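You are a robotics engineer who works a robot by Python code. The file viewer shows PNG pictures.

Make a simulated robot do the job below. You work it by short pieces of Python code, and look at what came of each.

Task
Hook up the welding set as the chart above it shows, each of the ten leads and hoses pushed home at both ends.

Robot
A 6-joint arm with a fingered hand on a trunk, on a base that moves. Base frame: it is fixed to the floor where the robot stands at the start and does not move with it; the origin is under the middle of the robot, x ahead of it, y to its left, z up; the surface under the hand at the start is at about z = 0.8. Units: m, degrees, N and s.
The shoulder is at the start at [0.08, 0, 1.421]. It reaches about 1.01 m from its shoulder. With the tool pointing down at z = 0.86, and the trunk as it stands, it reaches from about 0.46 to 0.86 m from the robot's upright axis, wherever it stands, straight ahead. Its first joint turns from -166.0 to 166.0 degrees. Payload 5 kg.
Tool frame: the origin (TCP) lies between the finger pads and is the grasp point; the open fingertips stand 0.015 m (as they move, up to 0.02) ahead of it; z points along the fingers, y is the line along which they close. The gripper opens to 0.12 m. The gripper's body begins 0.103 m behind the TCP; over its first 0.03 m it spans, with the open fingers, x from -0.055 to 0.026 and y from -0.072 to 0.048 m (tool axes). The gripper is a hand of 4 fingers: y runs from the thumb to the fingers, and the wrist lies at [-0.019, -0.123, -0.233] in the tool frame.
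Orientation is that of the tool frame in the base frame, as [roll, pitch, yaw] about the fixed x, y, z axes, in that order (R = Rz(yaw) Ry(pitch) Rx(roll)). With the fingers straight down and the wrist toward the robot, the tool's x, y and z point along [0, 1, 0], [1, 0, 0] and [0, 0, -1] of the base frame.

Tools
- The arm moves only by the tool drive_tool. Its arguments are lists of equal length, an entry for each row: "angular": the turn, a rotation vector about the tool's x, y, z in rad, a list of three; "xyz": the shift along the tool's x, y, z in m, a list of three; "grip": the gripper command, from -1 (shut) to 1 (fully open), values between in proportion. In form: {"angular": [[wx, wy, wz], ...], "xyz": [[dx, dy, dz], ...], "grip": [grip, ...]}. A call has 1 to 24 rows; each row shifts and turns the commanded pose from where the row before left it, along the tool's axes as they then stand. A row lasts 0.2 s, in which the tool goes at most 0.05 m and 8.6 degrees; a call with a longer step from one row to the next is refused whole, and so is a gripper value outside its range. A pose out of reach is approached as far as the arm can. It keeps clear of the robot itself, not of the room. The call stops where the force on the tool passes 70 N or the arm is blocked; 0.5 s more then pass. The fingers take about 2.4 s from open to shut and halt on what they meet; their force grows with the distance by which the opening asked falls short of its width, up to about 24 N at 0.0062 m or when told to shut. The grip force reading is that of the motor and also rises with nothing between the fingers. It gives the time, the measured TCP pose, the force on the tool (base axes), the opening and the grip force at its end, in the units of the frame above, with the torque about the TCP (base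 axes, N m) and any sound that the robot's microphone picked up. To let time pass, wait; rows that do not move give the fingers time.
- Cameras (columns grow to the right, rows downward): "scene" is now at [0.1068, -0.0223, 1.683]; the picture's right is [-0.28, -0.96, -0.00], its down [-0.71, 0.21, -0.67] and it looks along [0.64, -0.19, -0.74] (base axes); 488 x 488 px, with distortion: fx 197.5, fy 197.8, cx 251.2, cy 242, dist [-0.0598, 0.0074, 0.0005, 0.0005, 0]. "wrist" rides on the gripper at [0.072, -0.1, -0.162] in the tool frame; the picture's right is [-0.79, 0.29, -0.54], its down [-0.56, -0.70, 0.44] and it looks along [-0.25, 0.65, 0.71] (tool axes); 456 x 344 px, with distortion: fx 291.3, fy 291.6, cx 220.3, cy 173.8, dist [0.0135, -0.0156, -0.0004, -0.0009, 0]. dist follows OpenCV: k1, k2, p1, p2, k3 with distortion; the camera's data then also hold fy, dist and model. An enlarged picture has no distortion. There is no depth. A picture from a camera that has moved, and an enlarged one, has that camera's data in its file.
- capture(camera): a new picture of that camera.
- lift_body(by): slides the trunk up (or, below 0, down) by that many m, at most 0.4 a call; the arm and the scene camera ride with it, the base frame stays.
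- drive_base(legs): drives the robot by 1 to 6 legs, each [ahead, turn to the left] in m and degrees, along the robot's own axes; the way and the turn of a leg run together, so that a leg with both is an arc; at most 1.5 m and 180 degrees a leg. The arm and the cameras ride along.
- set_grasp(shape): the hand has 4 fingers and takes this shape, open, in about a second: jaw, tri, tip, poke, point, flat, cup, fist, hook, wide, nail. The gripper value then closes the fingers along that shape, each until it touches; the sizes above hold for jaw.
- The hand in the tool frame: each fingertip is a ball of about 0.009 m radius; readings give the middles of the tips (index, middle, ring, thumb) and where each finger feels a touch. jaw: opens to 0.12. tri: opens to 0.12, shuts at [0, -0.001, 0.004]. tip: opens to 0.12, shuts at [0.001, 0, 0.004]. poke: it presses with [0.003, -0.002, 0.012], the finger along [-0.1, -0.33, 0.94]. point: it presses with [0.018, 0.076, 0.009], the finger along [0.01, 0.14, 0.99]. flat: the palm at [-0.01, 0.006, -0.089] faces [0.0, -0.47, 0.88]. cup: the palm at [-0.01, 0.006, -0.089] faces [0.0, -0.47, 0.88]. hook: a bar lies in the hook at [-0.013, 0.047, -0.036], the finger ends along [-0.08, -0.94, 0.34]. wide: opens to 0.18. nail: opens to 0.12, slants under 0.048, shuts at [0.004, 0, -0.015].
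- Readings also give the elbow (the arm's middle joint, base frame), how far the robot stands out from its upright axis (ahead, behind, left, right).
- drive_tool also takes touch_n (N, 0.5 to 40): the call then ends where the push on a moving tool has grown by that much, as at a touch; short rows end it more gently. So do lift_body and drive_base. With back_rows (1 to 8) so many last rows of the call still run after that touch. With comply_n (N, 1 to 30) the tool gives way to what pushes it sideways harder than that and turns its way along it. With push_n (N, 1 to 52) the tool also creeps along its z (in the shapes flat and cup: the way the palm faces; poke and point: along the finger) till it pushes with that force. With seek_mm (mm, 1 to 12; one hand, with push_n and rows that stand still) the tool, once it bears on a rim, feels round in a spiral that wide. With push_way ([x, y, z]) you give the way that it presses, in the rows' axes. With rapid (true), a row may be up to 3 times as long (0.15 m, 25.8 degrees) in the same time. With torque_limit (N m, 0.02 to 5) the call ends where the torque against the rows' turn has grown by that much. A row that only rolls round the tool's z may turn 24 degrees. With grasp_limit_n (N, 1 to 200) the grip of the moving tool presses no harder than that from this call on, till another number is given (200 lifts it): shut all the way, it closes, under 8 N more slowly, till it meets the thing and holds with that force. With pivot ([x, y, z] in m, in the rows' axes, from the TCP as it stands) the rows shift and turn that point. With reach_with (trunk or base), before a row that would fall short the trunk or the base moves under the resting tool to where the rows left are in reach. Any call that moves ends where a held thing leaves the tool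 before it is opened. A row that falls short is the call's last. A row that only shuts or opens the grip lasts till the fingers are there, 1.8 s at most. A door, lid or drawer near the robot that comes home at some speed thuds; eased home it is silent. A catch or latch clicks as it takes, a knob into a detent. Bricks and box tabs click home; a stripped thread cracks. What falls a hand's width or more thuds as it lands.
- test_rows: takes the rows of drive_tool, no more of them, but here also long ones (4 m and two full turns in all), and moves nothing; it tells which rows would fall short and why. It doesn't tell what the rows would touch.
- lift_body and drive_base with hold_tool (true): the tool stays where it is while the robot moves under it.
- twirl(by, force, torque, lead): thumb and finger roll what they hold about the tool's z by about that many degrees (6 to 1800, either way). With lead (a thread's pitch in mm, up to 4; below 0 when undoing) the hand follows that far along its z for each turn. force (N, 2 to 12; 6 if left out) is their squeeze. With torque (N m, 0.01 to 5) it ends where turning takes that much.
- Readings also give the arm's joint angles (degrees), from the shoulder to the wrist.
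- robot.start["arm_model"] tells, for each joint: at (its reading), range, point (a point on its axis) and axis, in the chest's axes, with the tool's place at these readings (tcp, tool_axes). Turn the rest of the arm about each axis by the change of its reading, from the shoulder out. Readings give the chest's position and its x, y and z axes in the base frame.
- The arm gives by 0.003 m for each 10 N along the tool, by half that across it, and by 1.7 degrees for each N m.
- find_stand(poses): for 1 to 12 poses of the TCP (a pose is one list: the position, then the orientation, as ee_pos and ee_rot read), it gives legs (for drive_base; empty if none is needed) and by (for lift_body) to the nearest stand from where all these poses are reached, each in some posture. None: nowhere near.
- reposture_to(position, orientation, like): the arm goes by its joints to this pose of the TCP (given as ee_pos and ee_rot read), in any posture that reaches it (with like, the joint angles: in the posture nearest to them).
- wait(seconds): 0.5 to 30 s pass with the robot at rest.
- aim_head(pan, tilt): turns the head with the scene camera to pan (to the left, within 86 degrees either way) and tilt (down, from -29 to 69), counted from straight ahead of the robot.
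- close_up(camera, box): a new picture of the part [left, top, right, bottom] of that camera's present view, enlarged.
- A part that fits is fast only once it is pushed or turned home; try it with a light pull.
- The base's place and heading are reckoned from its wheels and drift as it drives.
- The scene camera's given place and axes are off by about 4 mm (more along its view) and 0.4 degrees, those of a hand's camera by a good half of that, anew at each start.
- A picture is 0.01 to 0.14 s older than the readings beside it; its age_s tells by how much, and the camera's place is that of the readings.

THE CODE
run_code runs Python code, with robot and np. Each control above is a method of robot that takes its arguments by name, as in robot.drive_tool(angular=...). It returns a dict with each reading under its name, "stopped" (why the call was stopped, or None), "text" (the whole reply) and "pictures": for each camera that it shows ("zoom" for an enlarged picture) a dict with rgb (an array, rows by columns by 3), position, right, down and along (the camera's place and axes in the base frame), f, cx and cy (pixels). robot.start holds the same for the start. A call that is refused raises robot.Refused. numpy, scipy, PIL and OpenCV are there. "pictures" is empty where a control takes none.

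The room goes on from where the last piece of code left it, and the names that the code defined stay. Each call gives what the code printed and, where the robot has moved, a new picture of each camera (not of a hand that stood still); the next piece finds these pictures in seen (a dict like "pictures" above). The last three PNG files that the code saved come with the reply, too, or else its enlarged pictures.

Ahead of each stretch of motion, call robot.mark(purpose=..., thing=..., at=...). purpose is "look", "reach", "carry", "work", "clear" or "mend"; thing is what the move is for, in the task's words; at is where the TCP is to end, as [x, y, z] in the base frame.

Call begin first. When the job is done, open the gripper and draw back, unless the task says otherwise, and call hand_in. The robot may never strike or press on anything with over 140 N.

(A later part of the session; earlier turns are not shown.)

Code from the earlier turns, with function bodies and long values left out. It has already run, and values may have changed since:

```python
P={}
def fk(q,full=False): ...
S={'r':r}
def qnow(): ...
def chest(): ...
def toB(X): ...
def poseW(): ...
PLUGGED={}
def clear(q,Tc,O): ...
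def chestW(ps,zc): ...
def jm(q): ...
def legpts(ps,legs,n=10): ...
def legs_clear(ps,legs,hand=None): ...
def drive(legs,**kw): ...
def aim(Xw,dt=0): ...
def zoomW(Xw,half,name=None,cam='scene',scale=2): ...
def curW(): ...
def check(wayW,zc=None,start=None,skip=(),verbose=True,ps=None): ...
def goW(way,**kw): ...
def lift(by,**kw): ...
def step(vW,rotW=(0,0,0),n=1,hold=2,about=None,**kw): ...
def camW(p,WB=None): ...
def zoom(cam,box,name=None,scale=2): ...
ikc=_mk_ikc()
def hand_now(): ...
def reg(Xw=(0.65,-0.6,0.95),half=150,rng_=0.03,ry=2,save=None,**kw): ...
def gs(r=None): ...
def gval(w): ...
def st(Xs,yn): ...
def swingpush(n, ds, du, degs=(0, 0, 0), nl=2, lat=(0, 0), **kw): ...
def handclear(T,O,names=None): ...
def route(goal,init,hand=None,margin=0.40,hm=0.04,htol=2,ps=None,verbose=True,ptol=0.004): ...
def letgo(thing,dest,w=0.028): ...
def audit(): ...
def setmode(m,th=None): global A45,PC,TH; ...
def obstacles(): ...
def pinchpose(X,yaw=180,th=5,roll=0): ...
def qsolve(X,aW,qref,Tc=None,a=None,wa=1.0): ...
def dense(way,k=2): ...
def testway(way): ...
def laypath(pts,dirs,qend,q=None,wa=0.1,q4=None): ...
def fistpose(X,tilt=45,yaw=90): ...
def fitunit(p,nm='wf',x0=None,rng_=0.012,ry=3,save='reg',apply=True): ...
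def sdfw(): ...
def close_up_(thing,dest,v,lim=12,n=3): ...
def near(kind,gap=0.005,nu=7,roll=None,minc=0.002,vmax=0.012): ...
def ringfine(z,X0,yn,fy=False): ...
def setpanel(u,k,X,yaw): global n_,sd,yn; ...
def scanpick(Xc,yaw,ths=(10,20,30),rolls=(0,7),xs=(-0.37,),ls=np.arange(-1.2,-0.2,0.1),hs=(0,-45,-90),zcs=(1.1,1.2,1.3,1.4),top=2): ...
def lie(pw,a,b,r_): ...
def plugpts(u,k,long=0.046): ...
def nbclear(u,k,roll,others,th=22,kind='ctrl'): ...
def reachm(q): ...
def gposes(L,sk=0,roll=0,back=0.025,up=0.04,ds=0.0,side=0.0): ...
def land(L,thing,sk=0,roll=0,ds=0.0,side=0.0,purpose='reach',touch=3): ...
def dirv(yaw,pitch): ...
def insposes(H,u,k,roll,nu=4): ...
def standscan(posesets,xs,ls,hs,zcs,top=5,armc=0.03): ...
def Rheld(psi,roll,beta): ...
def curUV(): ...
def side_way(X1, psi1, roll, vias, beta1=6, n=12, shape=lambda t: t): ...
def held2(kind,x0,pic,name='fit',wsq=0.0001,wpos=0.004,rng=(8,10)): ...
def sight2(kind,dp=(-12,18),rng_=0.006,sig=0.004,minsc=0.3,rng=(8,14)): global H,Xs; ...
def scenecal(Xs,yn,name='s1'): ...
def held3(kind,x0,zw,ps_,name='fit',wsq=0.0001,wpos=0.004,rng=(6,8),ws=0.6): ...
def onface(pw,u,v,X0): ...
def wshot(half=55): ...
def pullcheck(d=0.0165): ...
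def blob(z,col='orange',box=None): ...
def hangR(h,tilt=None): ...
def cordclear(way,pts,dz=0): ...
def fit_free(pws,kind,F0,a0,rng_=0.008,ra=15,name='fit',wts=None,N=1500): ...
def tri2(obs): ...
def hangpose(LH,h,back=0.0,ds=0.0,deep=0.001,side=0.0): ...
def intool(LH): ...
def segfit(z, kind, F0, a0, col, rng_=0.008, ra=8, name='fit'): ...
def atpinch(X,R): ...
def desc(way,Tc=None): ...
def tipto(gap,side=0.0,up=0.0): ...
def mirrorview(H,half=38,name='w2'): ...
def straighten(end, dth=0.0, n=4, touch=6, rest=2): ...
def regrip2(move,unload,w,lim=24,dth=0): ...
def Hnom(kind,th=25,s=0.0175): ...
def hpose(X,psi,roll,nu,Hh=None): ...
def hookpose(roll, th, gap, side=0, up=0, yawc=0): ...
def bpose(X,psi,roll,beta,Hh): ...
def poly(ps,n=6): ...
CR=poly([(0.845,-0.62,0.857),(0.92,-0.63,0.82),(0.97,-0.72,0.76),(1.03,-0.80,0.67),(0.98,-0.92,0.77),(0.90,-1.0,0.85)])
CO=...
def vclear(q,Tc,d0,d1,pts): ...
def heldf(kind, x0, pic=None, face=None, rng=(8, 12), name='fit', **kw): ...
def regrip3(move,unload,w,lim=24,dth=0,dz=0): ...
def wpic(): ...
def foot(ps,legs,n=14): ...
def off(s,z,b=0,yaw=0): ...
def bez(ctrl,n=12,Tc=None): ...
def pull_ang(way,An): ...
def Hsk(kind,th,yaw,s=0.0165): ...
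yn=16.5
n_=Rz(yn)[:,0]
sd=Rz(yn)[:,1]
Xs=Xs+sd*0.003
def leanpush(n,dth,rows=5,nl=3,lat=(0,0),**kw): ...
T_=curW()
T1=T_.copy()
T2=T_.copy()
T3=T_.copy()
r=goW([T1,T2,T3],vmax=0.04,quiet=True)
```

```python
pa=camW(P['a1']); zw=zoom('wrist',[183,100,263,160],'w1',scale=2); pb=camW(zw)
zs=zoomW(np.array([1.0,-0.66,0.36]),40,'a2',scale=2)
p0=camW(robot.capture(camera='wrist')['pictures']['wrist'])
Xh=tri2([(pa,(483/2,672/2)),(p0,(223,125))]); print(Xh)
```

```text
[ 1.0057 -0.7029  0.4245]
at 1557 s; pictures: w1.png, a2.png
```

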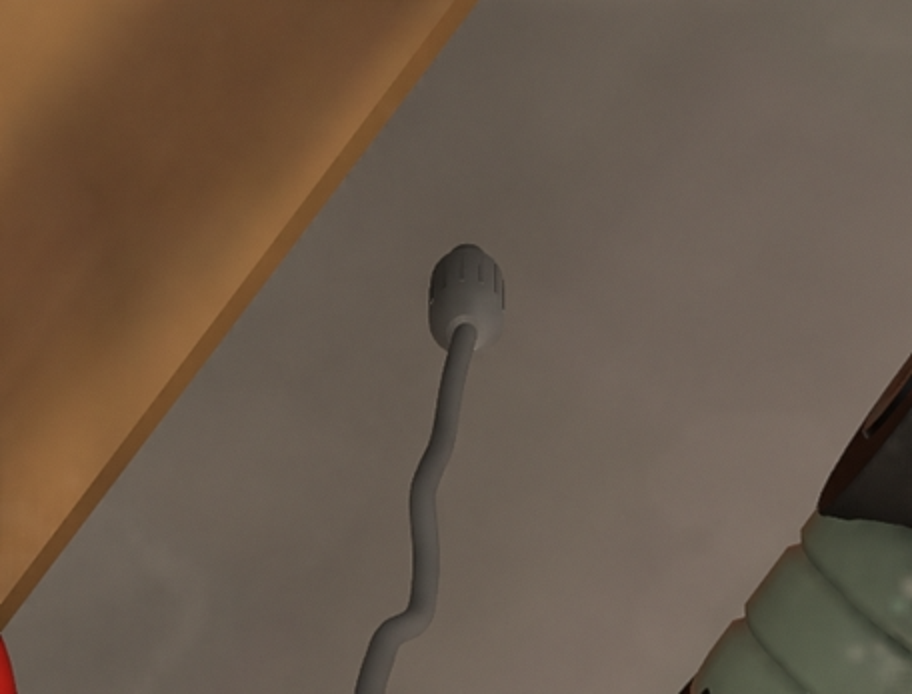

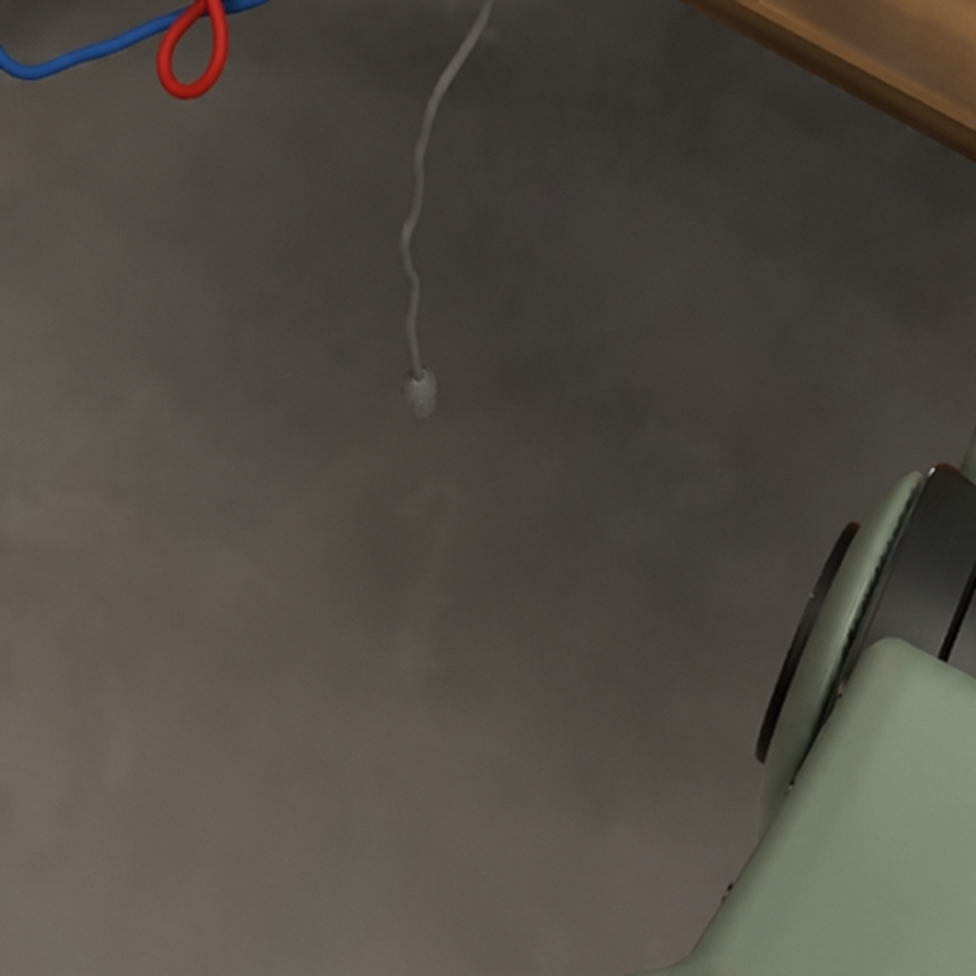

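```python
LH=fit_free([pb,camW(zs)],'ctrl',Xh-[0,0,0.025],np.array([0,0,-1.]),rng_=0.02,ra=12,N=2500)
for roll in (-45,-30,-15,0,15,30): print(roll,nbclear('wf','CONTROL',roll,[('wf','POWER'),('wf','IN'),('wf','OUT'),('wf','REMOTE')],th=22))
setmode('nail',24); Hn=Hnom('ctrl',22)
for ps_ in [(1.5,-0.95,-120),(1.5,-0.95,-150),(1.5,-1.1,-150),(1.55,-1.0,180),(1.5,-1.1,180),(1.45,-1.15,170)]:
    o=[]
    for h in (135,155):
        best=max(((min(jm(q),-q[4]-10) if q is not None else -99,zc,None if q is None else q.round(0).astype(int).tolist()) for zc in (0.8,0.87,0.95,1.02) for q in [ikc(np.linalg.inv(chestW(np.array(ps_,float),zc))@hangpose(LH,h))]),key=lambda t:t[0]); o.append((h,round(best[0]),)+best[1:])
    best=max(((min(jm(q) for q in qs),zc,None if qs[1] is None else qs[1].round(0).astype(int).tolist()) for zc in (1.35,1.42,1.5,1.55) for qs in [[ikc(np.linalg.inv(chestW(np.array(ps_,float),zc))@T) for T in insposes(Hn,'wf','CONTROL',0)]]),key=lambda t:t[0])
    print(ps_,o,'ins',round(best[0]),best[1:])
```

```text
free F [ 1.007  -0.7017  0.4195] a [-0.02  -0.056 -0.998] score 0.30 others [(0.3, [-19.0, 3.0, 2.0]), (0.3, [-19.0, 3.0, 2.0]), (0.3, [-19.0, 3.0, 2.0]), (0.3, [-19.0, 3.0, 2.0])]
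-45 {}
-30 {}
-15 {'POWER': [24, 33]}
0 {'POWER': [17, 26]}
15 {'POWER': [4, 13]}
30 {'POWER': [0, 7]}
(1.5, -0.95, -120) [(135, 35, 0.95, [110, -3, 100, 60, -52, -136]), (155, 33, 0.87, [117, 7, 101, 68, -80, -139])] ins 25 (1.55, [37, 22, 65, -44, -90, 133])
(1.5, -0.95, -150) [(135, 29, 0.95, [81, -8, 106, 60, -52, -137]), (155, 27, 0.87, [89, 1, 108, 68, -81, -138])] ins 21 (1.55, [2, 20, 69, -44, -94, 135])
(1.5, -1.1, -150) [(135, 37, 0.87, [93, 10, 98, 61, -68, -133]), (155, 25, 0.87, [97, 20, 83, 72, -87, -147])] ins 29 (1.55, [19, 12, 80, -44, -85, 121])
(1.55, -1.0, 180) [(135, 34, 0.95, [47, -4, 101, 58, -49, -134]), (155, 32, 0.87, [55, 6, 103, 67, -78, -138])] ins 25 (1.55, [-25, 25, 60, -44, -90, 135])
(1.5, -1.1, 180) [(135, 30, 0.87, [62, 5, 105, 60, -68, -131]), (155, 28, 0.87, [67, 14, 92, 71, -87, -144])] ins 25 (1.55, [-16, 12, 80, -44, -88, 125])
(1.45, -1.15, 170) [(135, 32, 0.87, [60, 7, 103, 64, -75, -135]), (155, 22, 0.87, [64, 17, 88, 73, -93, -147])] ins 25 (1.55, [-23, 3, 91, -44, -88, 121])
at 1557 s; pictures: fit.png
```

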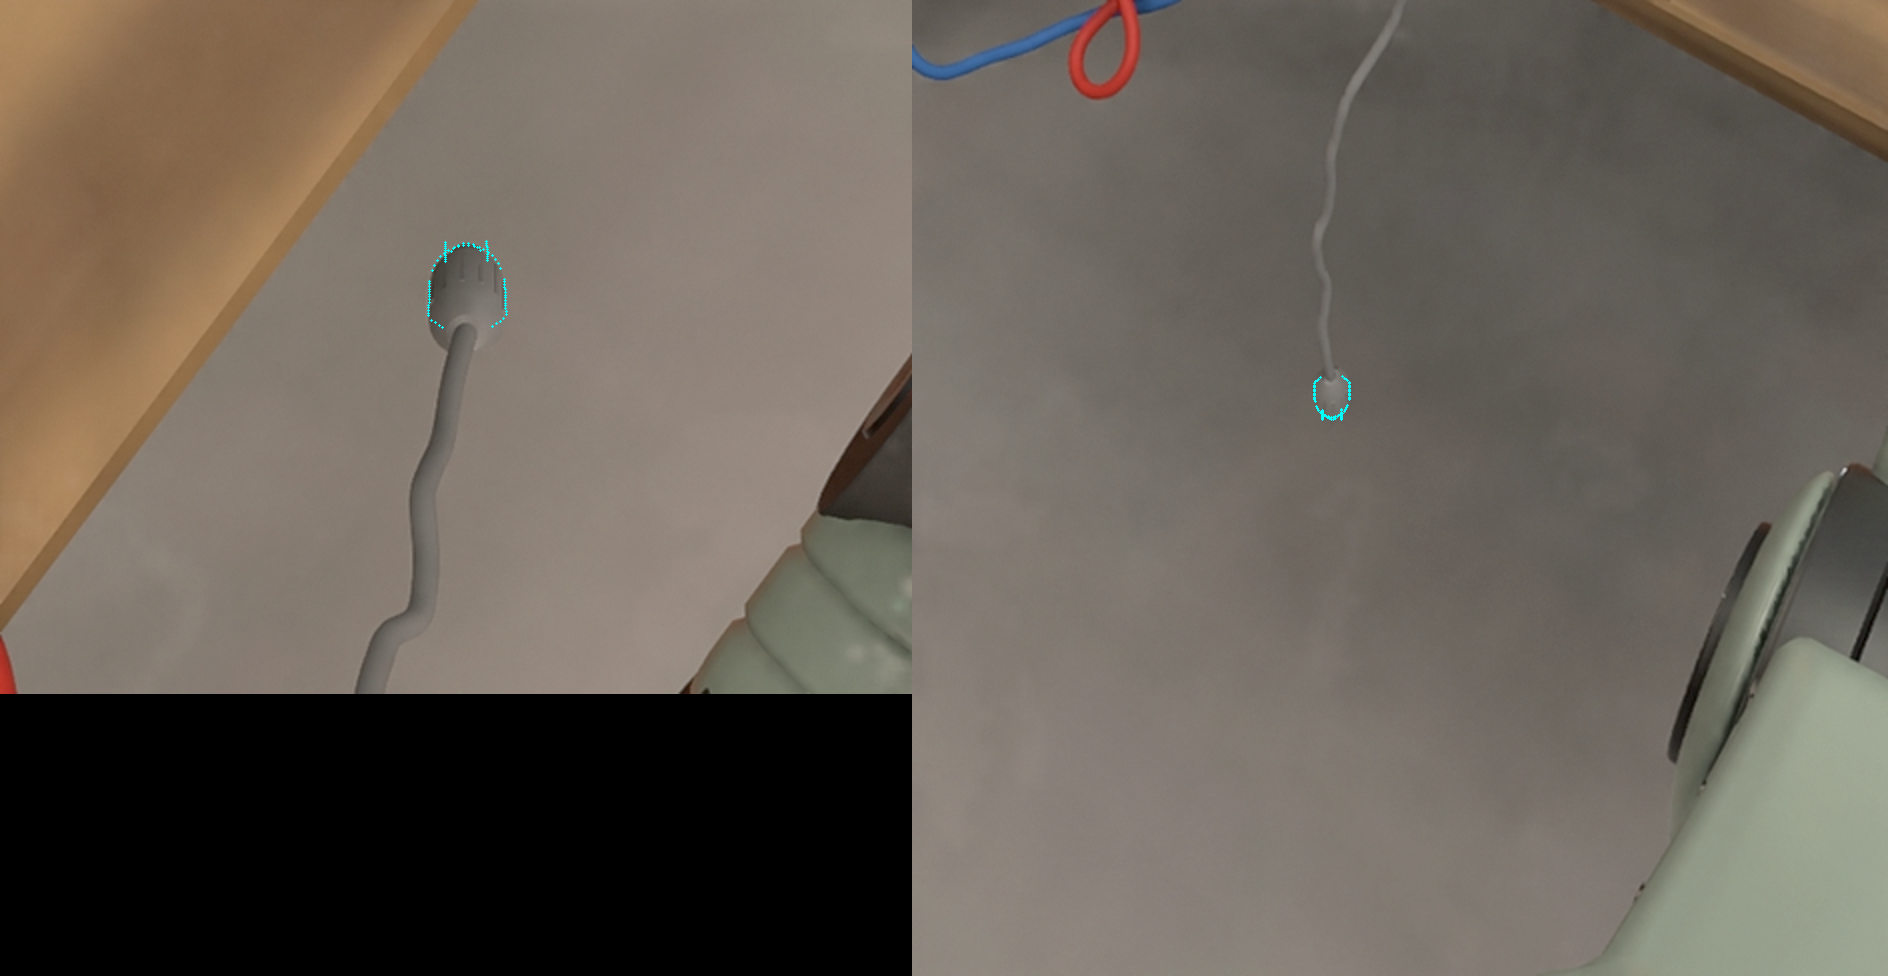

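```python
CB=poly([(0.875,-0.71,0.857),(0.95,-0.70,0.82),(1.0,-0.73,0.73),(1.05,-0.8,0.64),(1.08,-0.88,0.6),(1.04,-0.97,0.68),(1.0,-1.06,0.78),(0.94,-1.095,0.845)])
CP=poly([(0.89,-1.175,0.858),(0.95,-1.2,0.84),(0.96,-1.27,0.81),(0.88,-1.38,0.805)])
CG=poly([(0.87,-0.715,1.075),(0.94,-0.71,1.04),(0.98,-0.705,0.9),(1.02,-0.69,0.72),(1.007,-0.702,0.5)])
CA=np.vstack([CO,CR,CB,CP])
pe=np.array([1.55,-1.03,-145.]); Tl=chestW(pe,0.9)
for b in (0,0.06,0.12): 
    q=ikc(np.linalg.inv(Tl)@hangpose(LH,142,b)); print(b,q.round(0),vclear(q,Tl,0,0.54,CA),vclear(q,Tl,0,0.54,CG))
for QT_ in ([-10,0,112,55,-72,-132],[10,0,112,55,-72,-132],[100,0,115,55,-72,-132]):
    print(QT_,(Tl@fk(np.array(QT_,float)))[:3,3].round(2),vclear(np.array(QT_,float),Tl,0,0.54,np.vstack([CA,CG])))
print(route(pe,[[0.3,45],[0.35,0],[0.25,-60]]))
```

```text
0 [  90.    9.   94.   63.  -65. -137.] [0.116, 0.025, -0.008, 0.008, 0.003, 0.034] [0.017, 0.024, 0.019, 0.022, 0.022, 0.028]
0.06 [  93.    1.  104.   63.  -68. -136.] [0.102, 0.023, -0.0, 0.01, -0.003, 0.074] [0.065, 0.066, 0.063, 0.067, 0.073, 0.087]
0.12 [  96.   -7.  113.   65.  -71. -137.] [0.098, 0.038, 0.025, 0.005, 0.033, 0.113] [0.123, 0.119, 0.12, 0.124, 0.13, 0.145]
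[-10, 0, 112, 55, -72, -132] [ 1.24 -1.57  0.46] [0.284, 0.227, 0.203, 0.22, 0.272, 0.325]
[10, 0, 112, 55, -72, -132] [ 1.09 -1.45  0.46] [0.222, 0.157, 0.125, 0.143, 0.187, 0.246]
[100, 0, 115, 55, -72, -132] [ 1.11 -0.68  0.48] [0.074, 0.069, 0.065, 0.061, 0.073, 0.128]
[[0.166, 48.0], [0.519, 0.4], [0.127, -62.8]] end [   1.546   -1.027 -142.99 ] floor/hand clear [0.601 1.   ]
[[0.166, 48.0], [0.519, 0.4], [0.127, -62.8]]
at 1557 s; pictures: none, as the robot has not moved
```

```python
QT_=np.array([-10,0,114,55,-72,-134.]); CAll=np.vstack([CA,CG])
way=bez([qnow(),[48,8,122,45,-98,70],[20,-2,120,55,-80,-40],QT_],14); print(check(way),cordclear(way,CAll)); print([T[:3,3].round(2).tolist() for T in way[::2]])
qp=ikc(np.linalg.inv(Tl)@hangpose(LH,142,0.10))
for ctl in ([QT_,[45,-8,118,60,-72,-135],qp],[QT_,[50,-14,120,62,-75,-135],qp]):
    ws=bez(ctl,12,Tl); print([round(float(vclear(ikc(np.linalg.inv(Tl)@T),Tl,0,0,CAll)[0]),2) for T in ws],[T[:3,3].round(2).tolist() for T in ws[::3]])
```

```text
joint margin 1 [  46.   32.   90.   37. -114.  113.] clear 0.107 ('ps', 'cam') max step 5 end q [ -10.   -0.  114.   55.  -72. -134.]
(np.float64(1.1336988642581645), np.float64(0.10692325627137643), np.float64(4.599258764882819)) 0.113
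[[0.94, -0.55, 1.07], [1.01, -0.58, 1.07], [1.09, -0.63, 1.06], [1.16, -0.67, 1.04], [1.23, -0.71, 1.02], [1.28, -0.77, 1.0], [1.35, -0.82, 1.01]]
[0.25, 0.23, 0.19, 0.15, 0.11, 0.08, 0.06, 0.05, 0.05, 0.06, 0.07, 0.1] [[1.17, -1.52, 0.47], [1.03, -1.33, 0.46], [0.97, -1.11, 0.45], [1.0, -0.89, 0.44]]
[0.26, 0.23, 0.19, 0.15, 0.12, 0.1, 0.08, 0.07, 0.07, 0.07, 0.07, 0.1] [[1.17, -1.51, 0.46], [1.05, -1.32, 0.45], [1.0, -1.1, 0.44], [1.02, -0.89, 0.43]]
at 1557 s; pictures: none, as the robot has not moved
```

```python
robot.mark(purpose='reach',thing='free plug of the grey lead',at=toB(hangpose(LH,142)[:3,3]).tolist())
r=goW(way,vmax=0.045,wmax=8.4,quiet=True); print(r['stopped'],qnow().round(0))
Lg=[[0.2,46],[0.5,0],[0.13,-62]]; print(legpts(poseW(),Lg,1),legs_clear(poseW(),Lg,hand_now()))
r=drive(Lg); aim((0.85,-0.85,0.85)); reg((0.65,-0.85,0.95),half=120,rng_=0.06,ry=4,save='reg')
```

```text
None [ -10.   -0.  114.   55.  -72. -134.]
[[   1.4923   -0.4348  -82.5896]
 [   1.5568   -0.9306  -82.5896]
 [   1.5072   -1.044  -144.5896]] (np.float64(0.5901935340246922), np.float64(0.331176748259637))
stopped: None | time_s: 1573.5 | ee_pos: [0.7822, -1.0763, 1.0142] | force: [0.3, 1.0, -0.6] | robot x, y, heading: [1.3645, -0.8512, 176.4]
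  W [   1.488    -1.0516 -146.6896]
register [ 0.0023 -0.0106  0.591 ] score 0.709
  at [   1.4903   -1.0613 -146.0986]
at 1575 s; pictures: scene, wrist, reg.png
```

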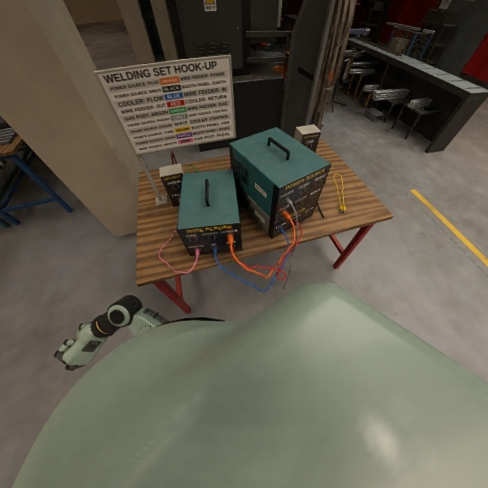

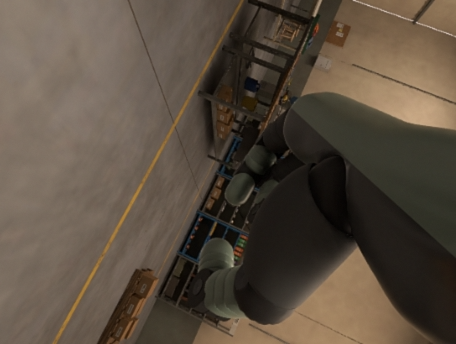

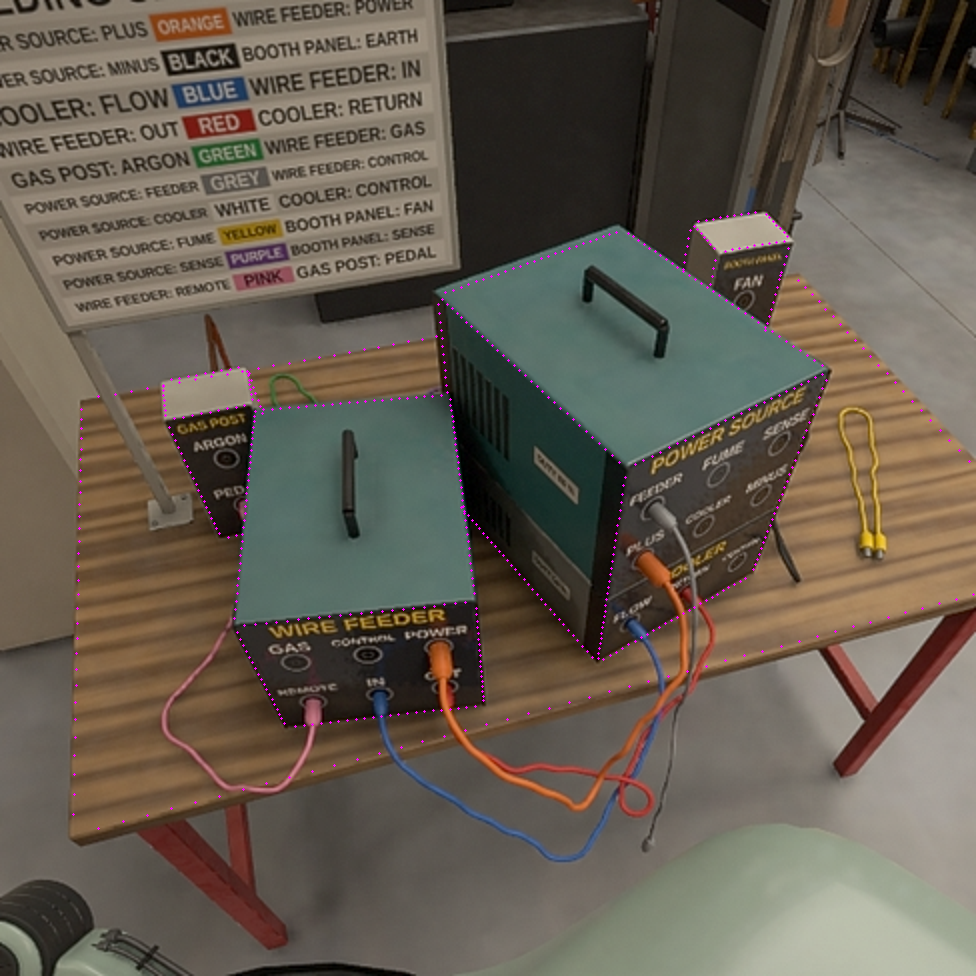

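```python
z=zoomW((1.0,-0.85,0.72),55,'a3',scale=2); pc=camW(z)
```

```text
at 1575 s; pictures: a3.png
```

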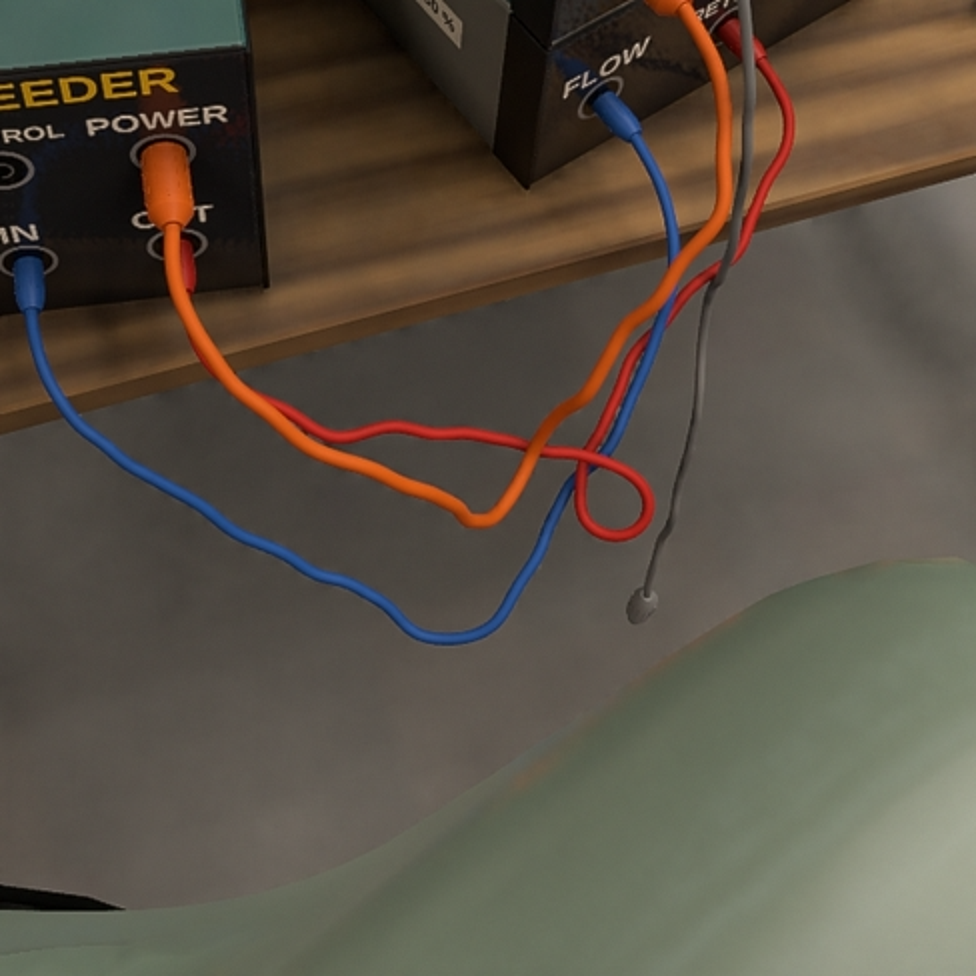

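```python
t2=lambda a,b: tri2([(pa,(a[0]/2,a[1]/2)),(pc,(b[0]/2,b[1]/2))]).round(3)
for nm,a,b in [('blueV',(215,455),(445,638)),('orange',(268,366),(482,520)),('red',(328,468),(628,535)),('grey plug',(483,672),(642,607)),('blue/red',(400,388),(640,385))]: print(nm,t2(a,b))
LH=fit_free([pb,pc],'ctrl',t2((483,672),(642,607))-[0,0,0.016],np.array([0,0,-1.]),rng_=0.015,ra=12,N=2000,name=None)
pe=poseW(); Tl=chestW(pe,0.9); print(vclear(qnow(),Tl,0,0.54,CAll),clear(qnow(),Tl,obstacles())[:3])
for h in (135,145,155):
    q=ikc(np.linalg.inv(Tl)@hangpose(LH,h,0.1)); print(h,q.round(0),vclear(q,Tl,0,0.1,CA),ikc(np.linalg.inv(Tl)@hangpose(LH,h,0)).round(0))
```

```text
blueV [ 1.068 -0.895  0.673]
orange [ 1.03  -0.865  0.759]
red [ 1.061 -0.783  0.742]
grey plug [ 1.008 -0.702  0.424]
blue/red [ 1.001 -0.756  0.795]
free F [ 1.009  -0.7049  0.4119] a [-0.051 -0.005 -0.999] score 0.39 others [(0.39, [-2.0, -1.0, 3.0]), (0.39, [-2.0, -1.0, 3.0]), (0.39, [-2.0, 2.0, 2.0]), (0.39, [-2.0, 2.0, 2.0])]
[0.236, 0.173, 0.149, 0.175, 0.23, 0.292] (np.float64(0.2324597538948897), 'legFL', 'wrist')
135 [ 101.  -10.  112.   67.  -68. -143.] [0.099, 0.082, 0.065, 0.051, 0.038, 0.027] [  96.    3.   99.   65.  -63. -141.]
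145 [ 107.   -4.  106.   72.  -82. -150.] [0.114, 0.099, 0.084, 0.071, 0.06, 0.052] [  99.    8.   93.   70.  -74. -148.]
155 [ 110.    3.   98.   74.  -94. -155.] [0.132, 0.118, 0.104, 0.092, 0.082, 0.07] [ 101.   13.   86.   73.  -84. -154.]
at 1575 s; pictures: none, as the robot has not moved
```

```python
CB=poly([(0.875,-0.71,0.857),(0.95,-0.70,0.84),(1.0,-0.755,0.79),(1.045,-0.83,0.72),(1.068,-0.895,0.673),(1.03,-0.98,0.73),(0.99,-1.06,0.8),(0.94,-1.095,0.845)])
CA=np.vstack([CO,CR,CB,CP,poly([(1.061,-0.783,0.742),(1.03,-0.80,0.77)])]); CAll=np.vstack([CA,CG])
lift(-0.28); lift(-0.26)
HH=138; Tg=hangpose(LH,HH,0.09); qp=ikc(np.linalg.inv(S['WB']@chest())@Tg)
way=bez([qnow(),[55,-14,118,62,-74,-138],qp],12); ck=check(way); print(cordclear(way,CAll),[T[:3,3].round(2).tolist() for T in way[::2]]); ok=testway(way)
if ok and ck and ck[1]>0.03:
    r=goW(way,grip=gval(0.036),vmax=0.048,wmax=8.4,quiet=True); print(r['stopped'],qnow().round(0))
    z=zoomW(LH['F']+[0,0,0.012],60,'w1',cam='wrist',scale=0); pw1=camW(z)
    LH=fit_free([pw1],'ctrl',LH['F'],LH['a'],rng_=0.014,ra=10)
```

```text
stopped: None | time_s: 1578.7 | ee_pos: [0.7835, -1.077, 0.734] | chest position: [1.3628, -0.8542, 1.1624]
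stopped: None | time_s: 1582.4 | ee_pos: [0.7826, -1.078, 0.4745] | chest position: [1.3627, -0.8533, 0.9027]
joint margin 20 [  26.   -7.  115.   59.  -73. -137.] clear 0.138 ('legFL', 'thIP') max step 2 end q [ 102.   -7.  109.   68.  -71. -146.]
0.097 [[1.1, -1.53, 0.46], [1.0, -1.39, 0.45], [0.95, -1.24, 0.43], [0.94, -1.09, 0.43], [0.97, -0.95, 0.42], [1.02, -0.82, 0.42]]
every row is in reach
None [ 102.   -6.  108.   69.  -72. -146.]
free F [ 1.0089 -0.7096  0.4154] a [ 0.09  -0.074 -0.993] score 0.62 others [(0.62, [0.0, 6.0, -7.0]), (0.62, [2.0, 6.0, -7.0]), (0.62, [2.0, 6.0, -7.0]), (0.59, [2.0, 1.0, 1.0])]
at 1587 s; pictures: scene, wrist, fit.png
```

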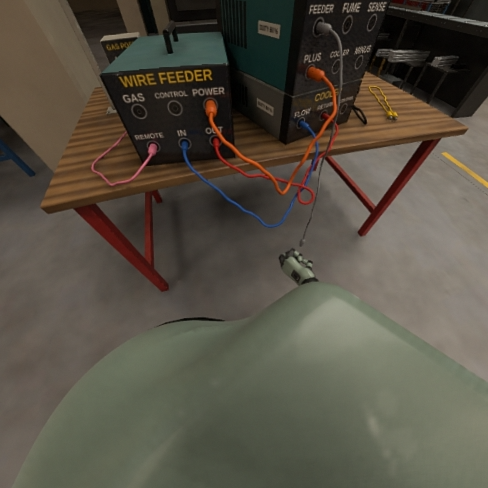

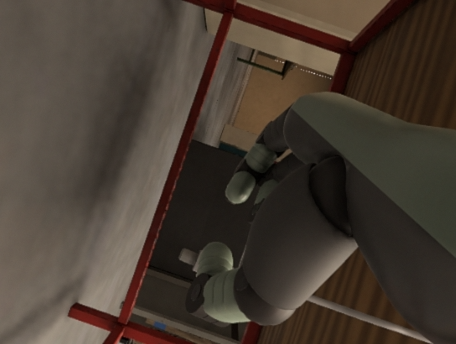

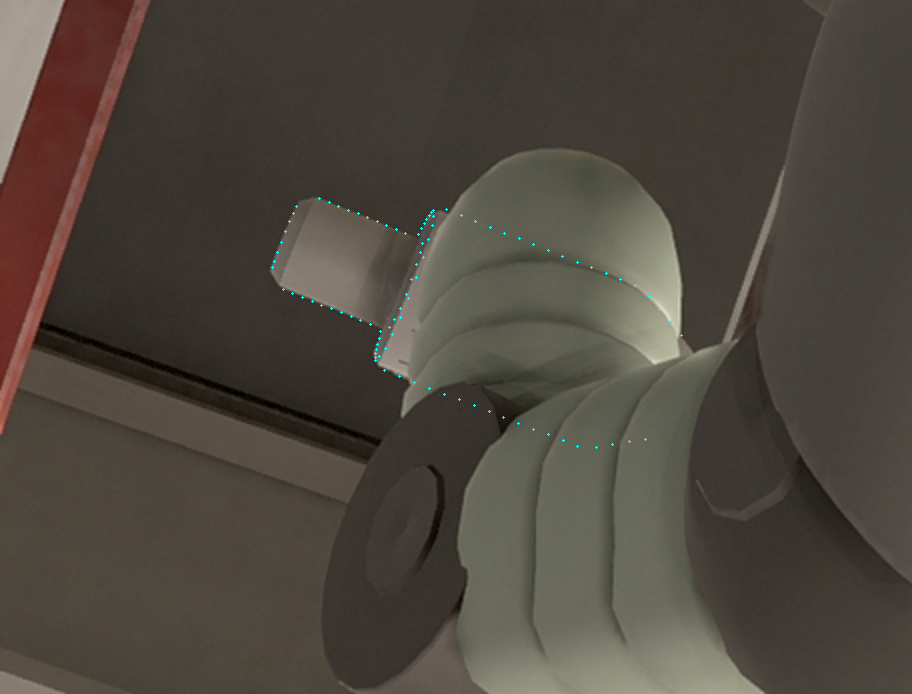

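```python
LH['a']=np.array([0,-0.03,-1.]); LH['a']/=np.linalg.norm(LH['a'])
T=hangpose(LH,HH,0.022,side=-0.0); print(check([T]))
r=goW([T],vmax=0.025,wmax=6,quiet=True,nmin=3); print(r['stopped'],r['time_s'])
z=zoomW(LH['F']+[0,0,0.012],60,'w2',cam='wrist',scale=0); pw2=camW(z)
zs=zoomW(LH['F']+[0,0,0.012],25,'a2',scale=0)
LH=fit_free([pw2,pw1],'ctrl',LH['F'],LH['a'],rng_=0.008,ra=10,wts=[1,0.6]); intool(LH)
```

```text
joint margin 27 [ 102.   -5.  107.   68.  -71. -145.] clear 0.273 ('table', 'palm2') max step 2 end q [  97.    2.  102.   63.  -69. -139.]
(np.float64(26.87703802995364), np.float64(0.27331802590801424), np.float64(2.1625819331819685))
None 1588.3
free F [ 1.007  -0.709   0.4161] a [-0.062 -0.045 -0.997] score 0.61 others [(0.61, [1.0, -0.0, 4.0]), (0.61, [1.0, -0.0, 4.0]), (0.61, [1.0, -0.0, 4.0]), (0.61, [1.0, -0.0, 4.0])]
axis off pinch: y -4.4 up(toward palm) -25.1, behind face 21.0 yaw 2.9 th_eff 25.9
at 1588 s; pictures: scene, wrist, fit.png
```

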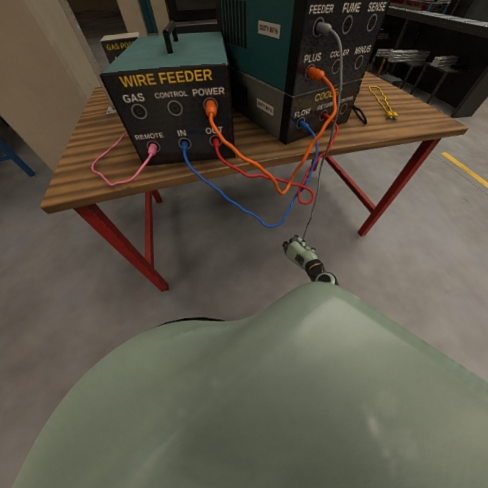

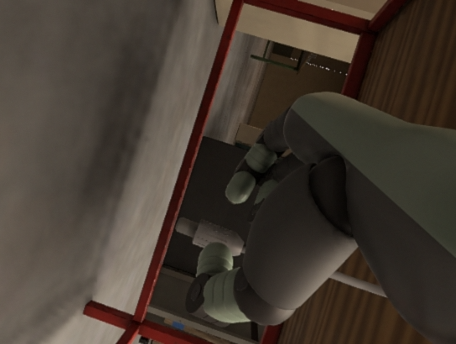

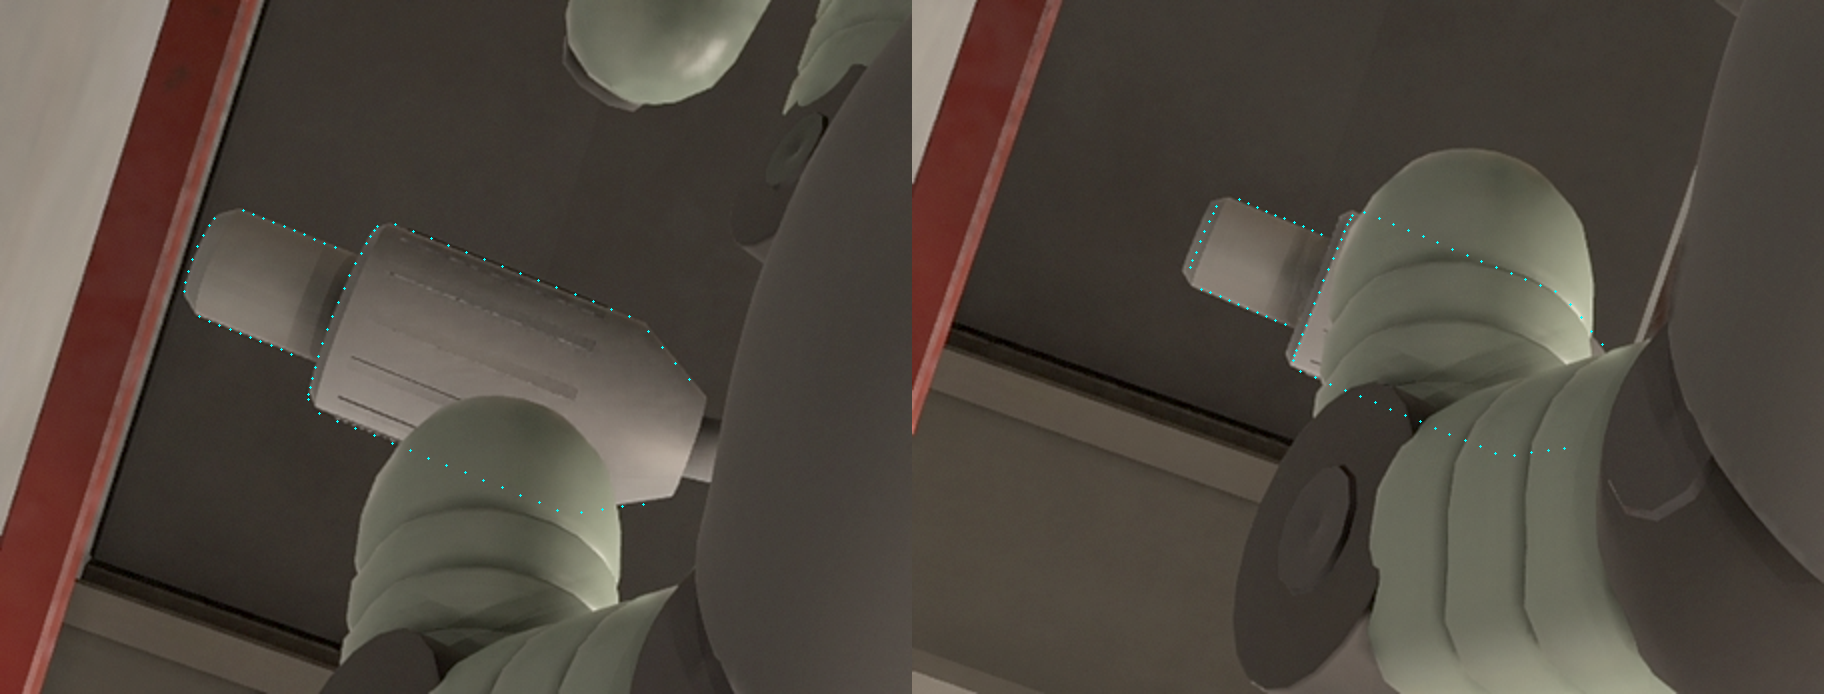

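```python
setmode('nail',26)
T=hangpose(LH,HH,0.0,ds=0.0,deep=0.0005); T1=hangpose(LH,HH,0.014,ds=0.0)
r=goW([T1,T],vmax=0.01,wmax=5,quiet=True); print(r['stopped'],r['time_s']); gs()
z=zoomW(LH['F']+[0,0,0.012],60,'w3',cam='wrist',scale=0); pw3=camW(z)
LH3=fit_free([pw3,pw2],'ctrl',LH['F'],LH['a'],rng_=0.005,ra=8,wts=[1,0.5]); intool(LH3)
```

```text
None 1589.6
  grip 1589.6 0.037 0.1 [0.0026, 0.0275, -0.0153] [0.0033, -0.0285, -0.0179] None
free F [ 0.9949 -0.7005  0.415 ] a [-0.025 -0.041 -0.999] score 0.52 others [(0.52, [14.0, 0.0, -2.0]), (0.52, [14.0, 0.0, -2.0]), (0.52, [14.0, 0.0, -2.0]), (0.52, [14.0, 0.0, -2.0])]
axis off pinch: y -0.9 up(toward palm) -15.7, behind face 23.5 yaw -1.5 th_eff 24.8
at 1590 s; pictures: scene, wrist, fit.png
```

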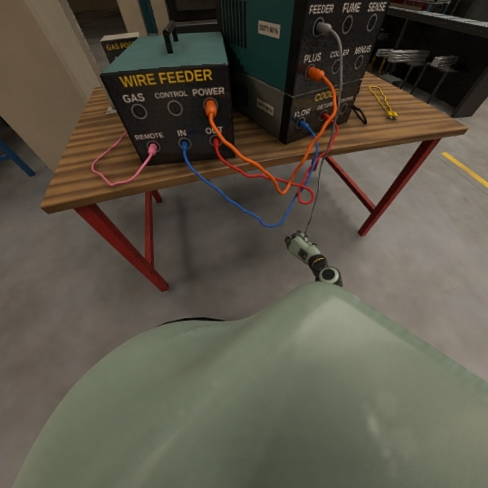

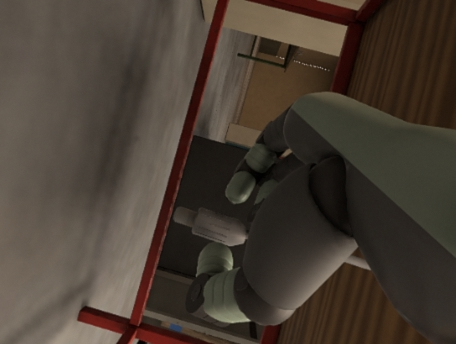

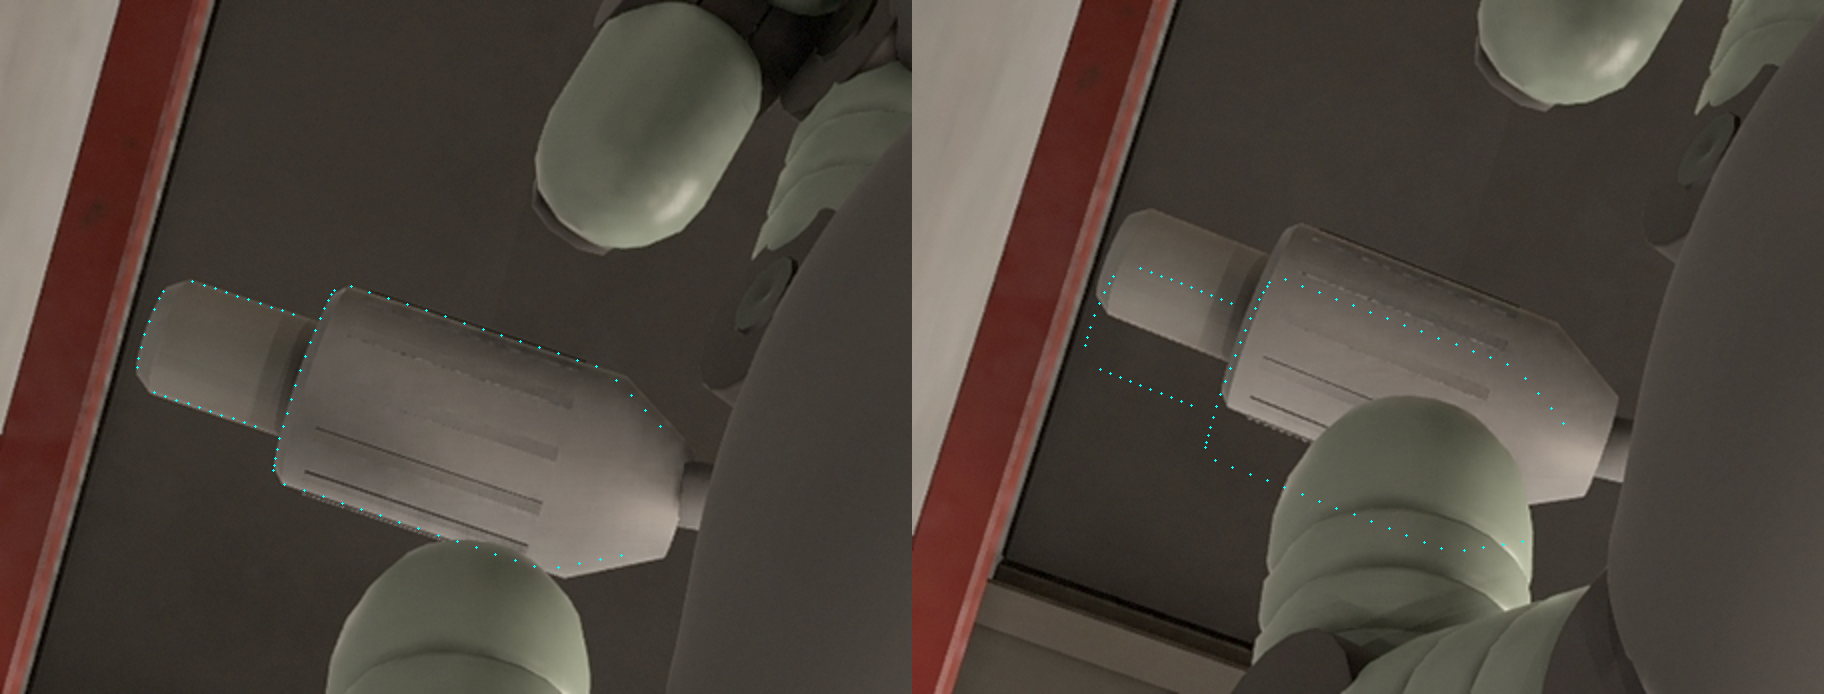

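```python
z=zoomW(LH['F']+[0,0,0.012],60,'w3',cam='wrist',scale=0); pw3=camW(z)
LH3=fit_free([pw3],'ctrl',LH3['F'],LH3['a'],rng_=0.012,ra=8,name=None); intool(LH3)
zs=zoomW(LH['F']+[0,0,0.05],30,'a2',scale=2); print(S['r']['fingertips'])
```

```text
free F [ 1.0021 -0.7046  0.4158] a [-0.048 -0.051 -0.998] score 0.78 others [(0.78, [-8.0, 0.0, 1.0]), (0.78, [-8.0, 0.0, 1.0]), (0.78, [-8.0, 0.0, 1.0]), (0.78, [-8.0, 0.0, 2.0])]
axis off pinch: y -3.0 up(toward palm) -7.5, behind face 22.8 yaw -0.1 th_eff 25.5
[[0.0026, 0.0275, -0.0153], [-0.0107, -0.0037, -0.0568], [-0.0328, -0.0075, -0.0648], [0.0033, -0.0285, -0.0179]]
at 1590 s; pictures: a2.png
```

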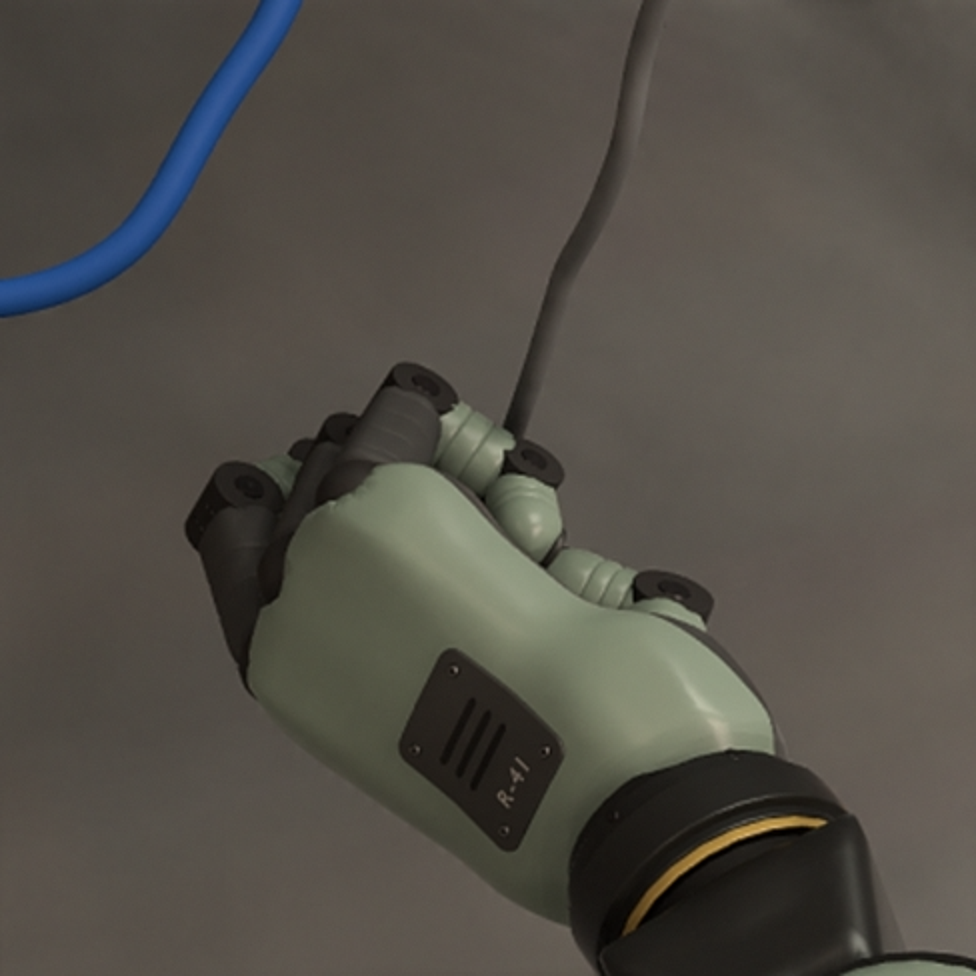

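```python
setmode('nail',18)
T=hangpose(LH,HH,0.0,ds=-0.0005,deep=0.0005)
r=goW([T],grip=gval(0.030),vmax=0.01,wmax=4,quiet=True,nmin=3); r=robot.wait(seconds=0.8); S['r']=r; gs()
z=zoomW(LH['F']+[0,0,0.012],60,'w3',cam='wrist',scale=0); pw3=camW(z)
LH3=fit_free([pw3],'ctrl',LH['F'],LH['a'],rng_=0.008,ra=8); intool(LH3)
```

```text
grip 1592.5 0.0308 0.1 [0.0035, 0.0253, -0.0155] [0.0034, -0.0244, -0.0158] None
free F [ 1.0048 -0.7102  0.4139] a [-0.003 -0.063 -0.998] score 0.75 others [(0.75, [3.0, 2.0, -3.0]), (0.73, [3.0, -0.0, 2.0]), (0.73, [3.0, -0.0, 2.0]), (0.73, [3.0, -0.0, 2.0])]
axis off pinch: y -0.2 up(toward palm) 0.1, behind face 19.0 yaw -1.3 th_eff 14.9
at 1592 s; pictures: scene, wrist, fit.png
```

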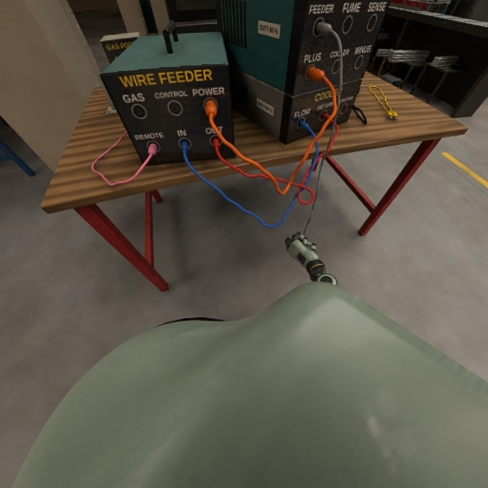

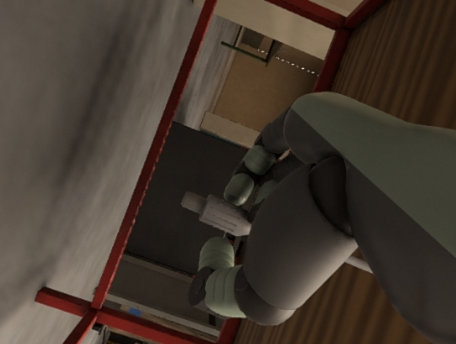

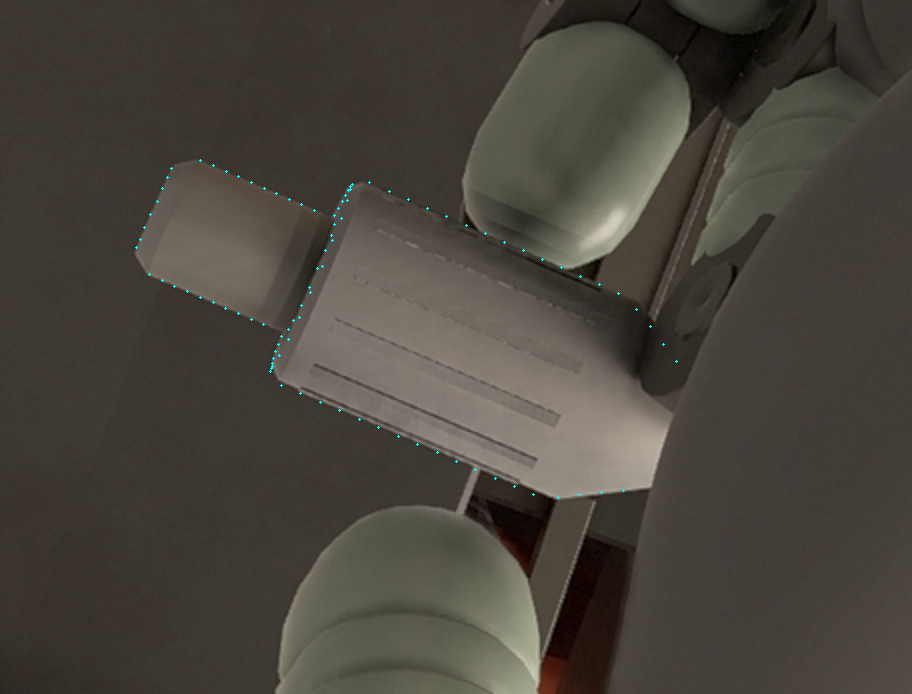

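```python
S['grip']=-1
r=robot.drive_tool(angular=[[0,0,0]]*3,xyz=[[0,0,0]]*3,grip=[-1]*3,grasp_limit_n=14); S['r']=r; gs()
H=held2('ctrl',np.array([0,0,19,0,2.]),zoom('wrist',[150,150,310,270]),rng=(8,12)); print(qnow().round(0))
```

```text
grip 1594.4 0.0147 14.3 [0.005, 0.0151, -0.0152] [0.0035, -0.0175, -0.0166] ([0.0045, 0.0093, -0.0168], [0.0029, -0.0115, -0.017])
held2 [ 1.  -0.3 19.3 -4.4  3.7] score 0.73 tip [ 0.0367 -0.0028 -0.0082] next [(0.73, -4, 4), (0.73, -4, 4), (0.73, -4, 4), (0.73, -4, 4), (0.73, -4, 4)]
[  97.    4.   95.   73.  -63. -151.]
at 1594 s; pictures: scene, wrist, fit.png
```

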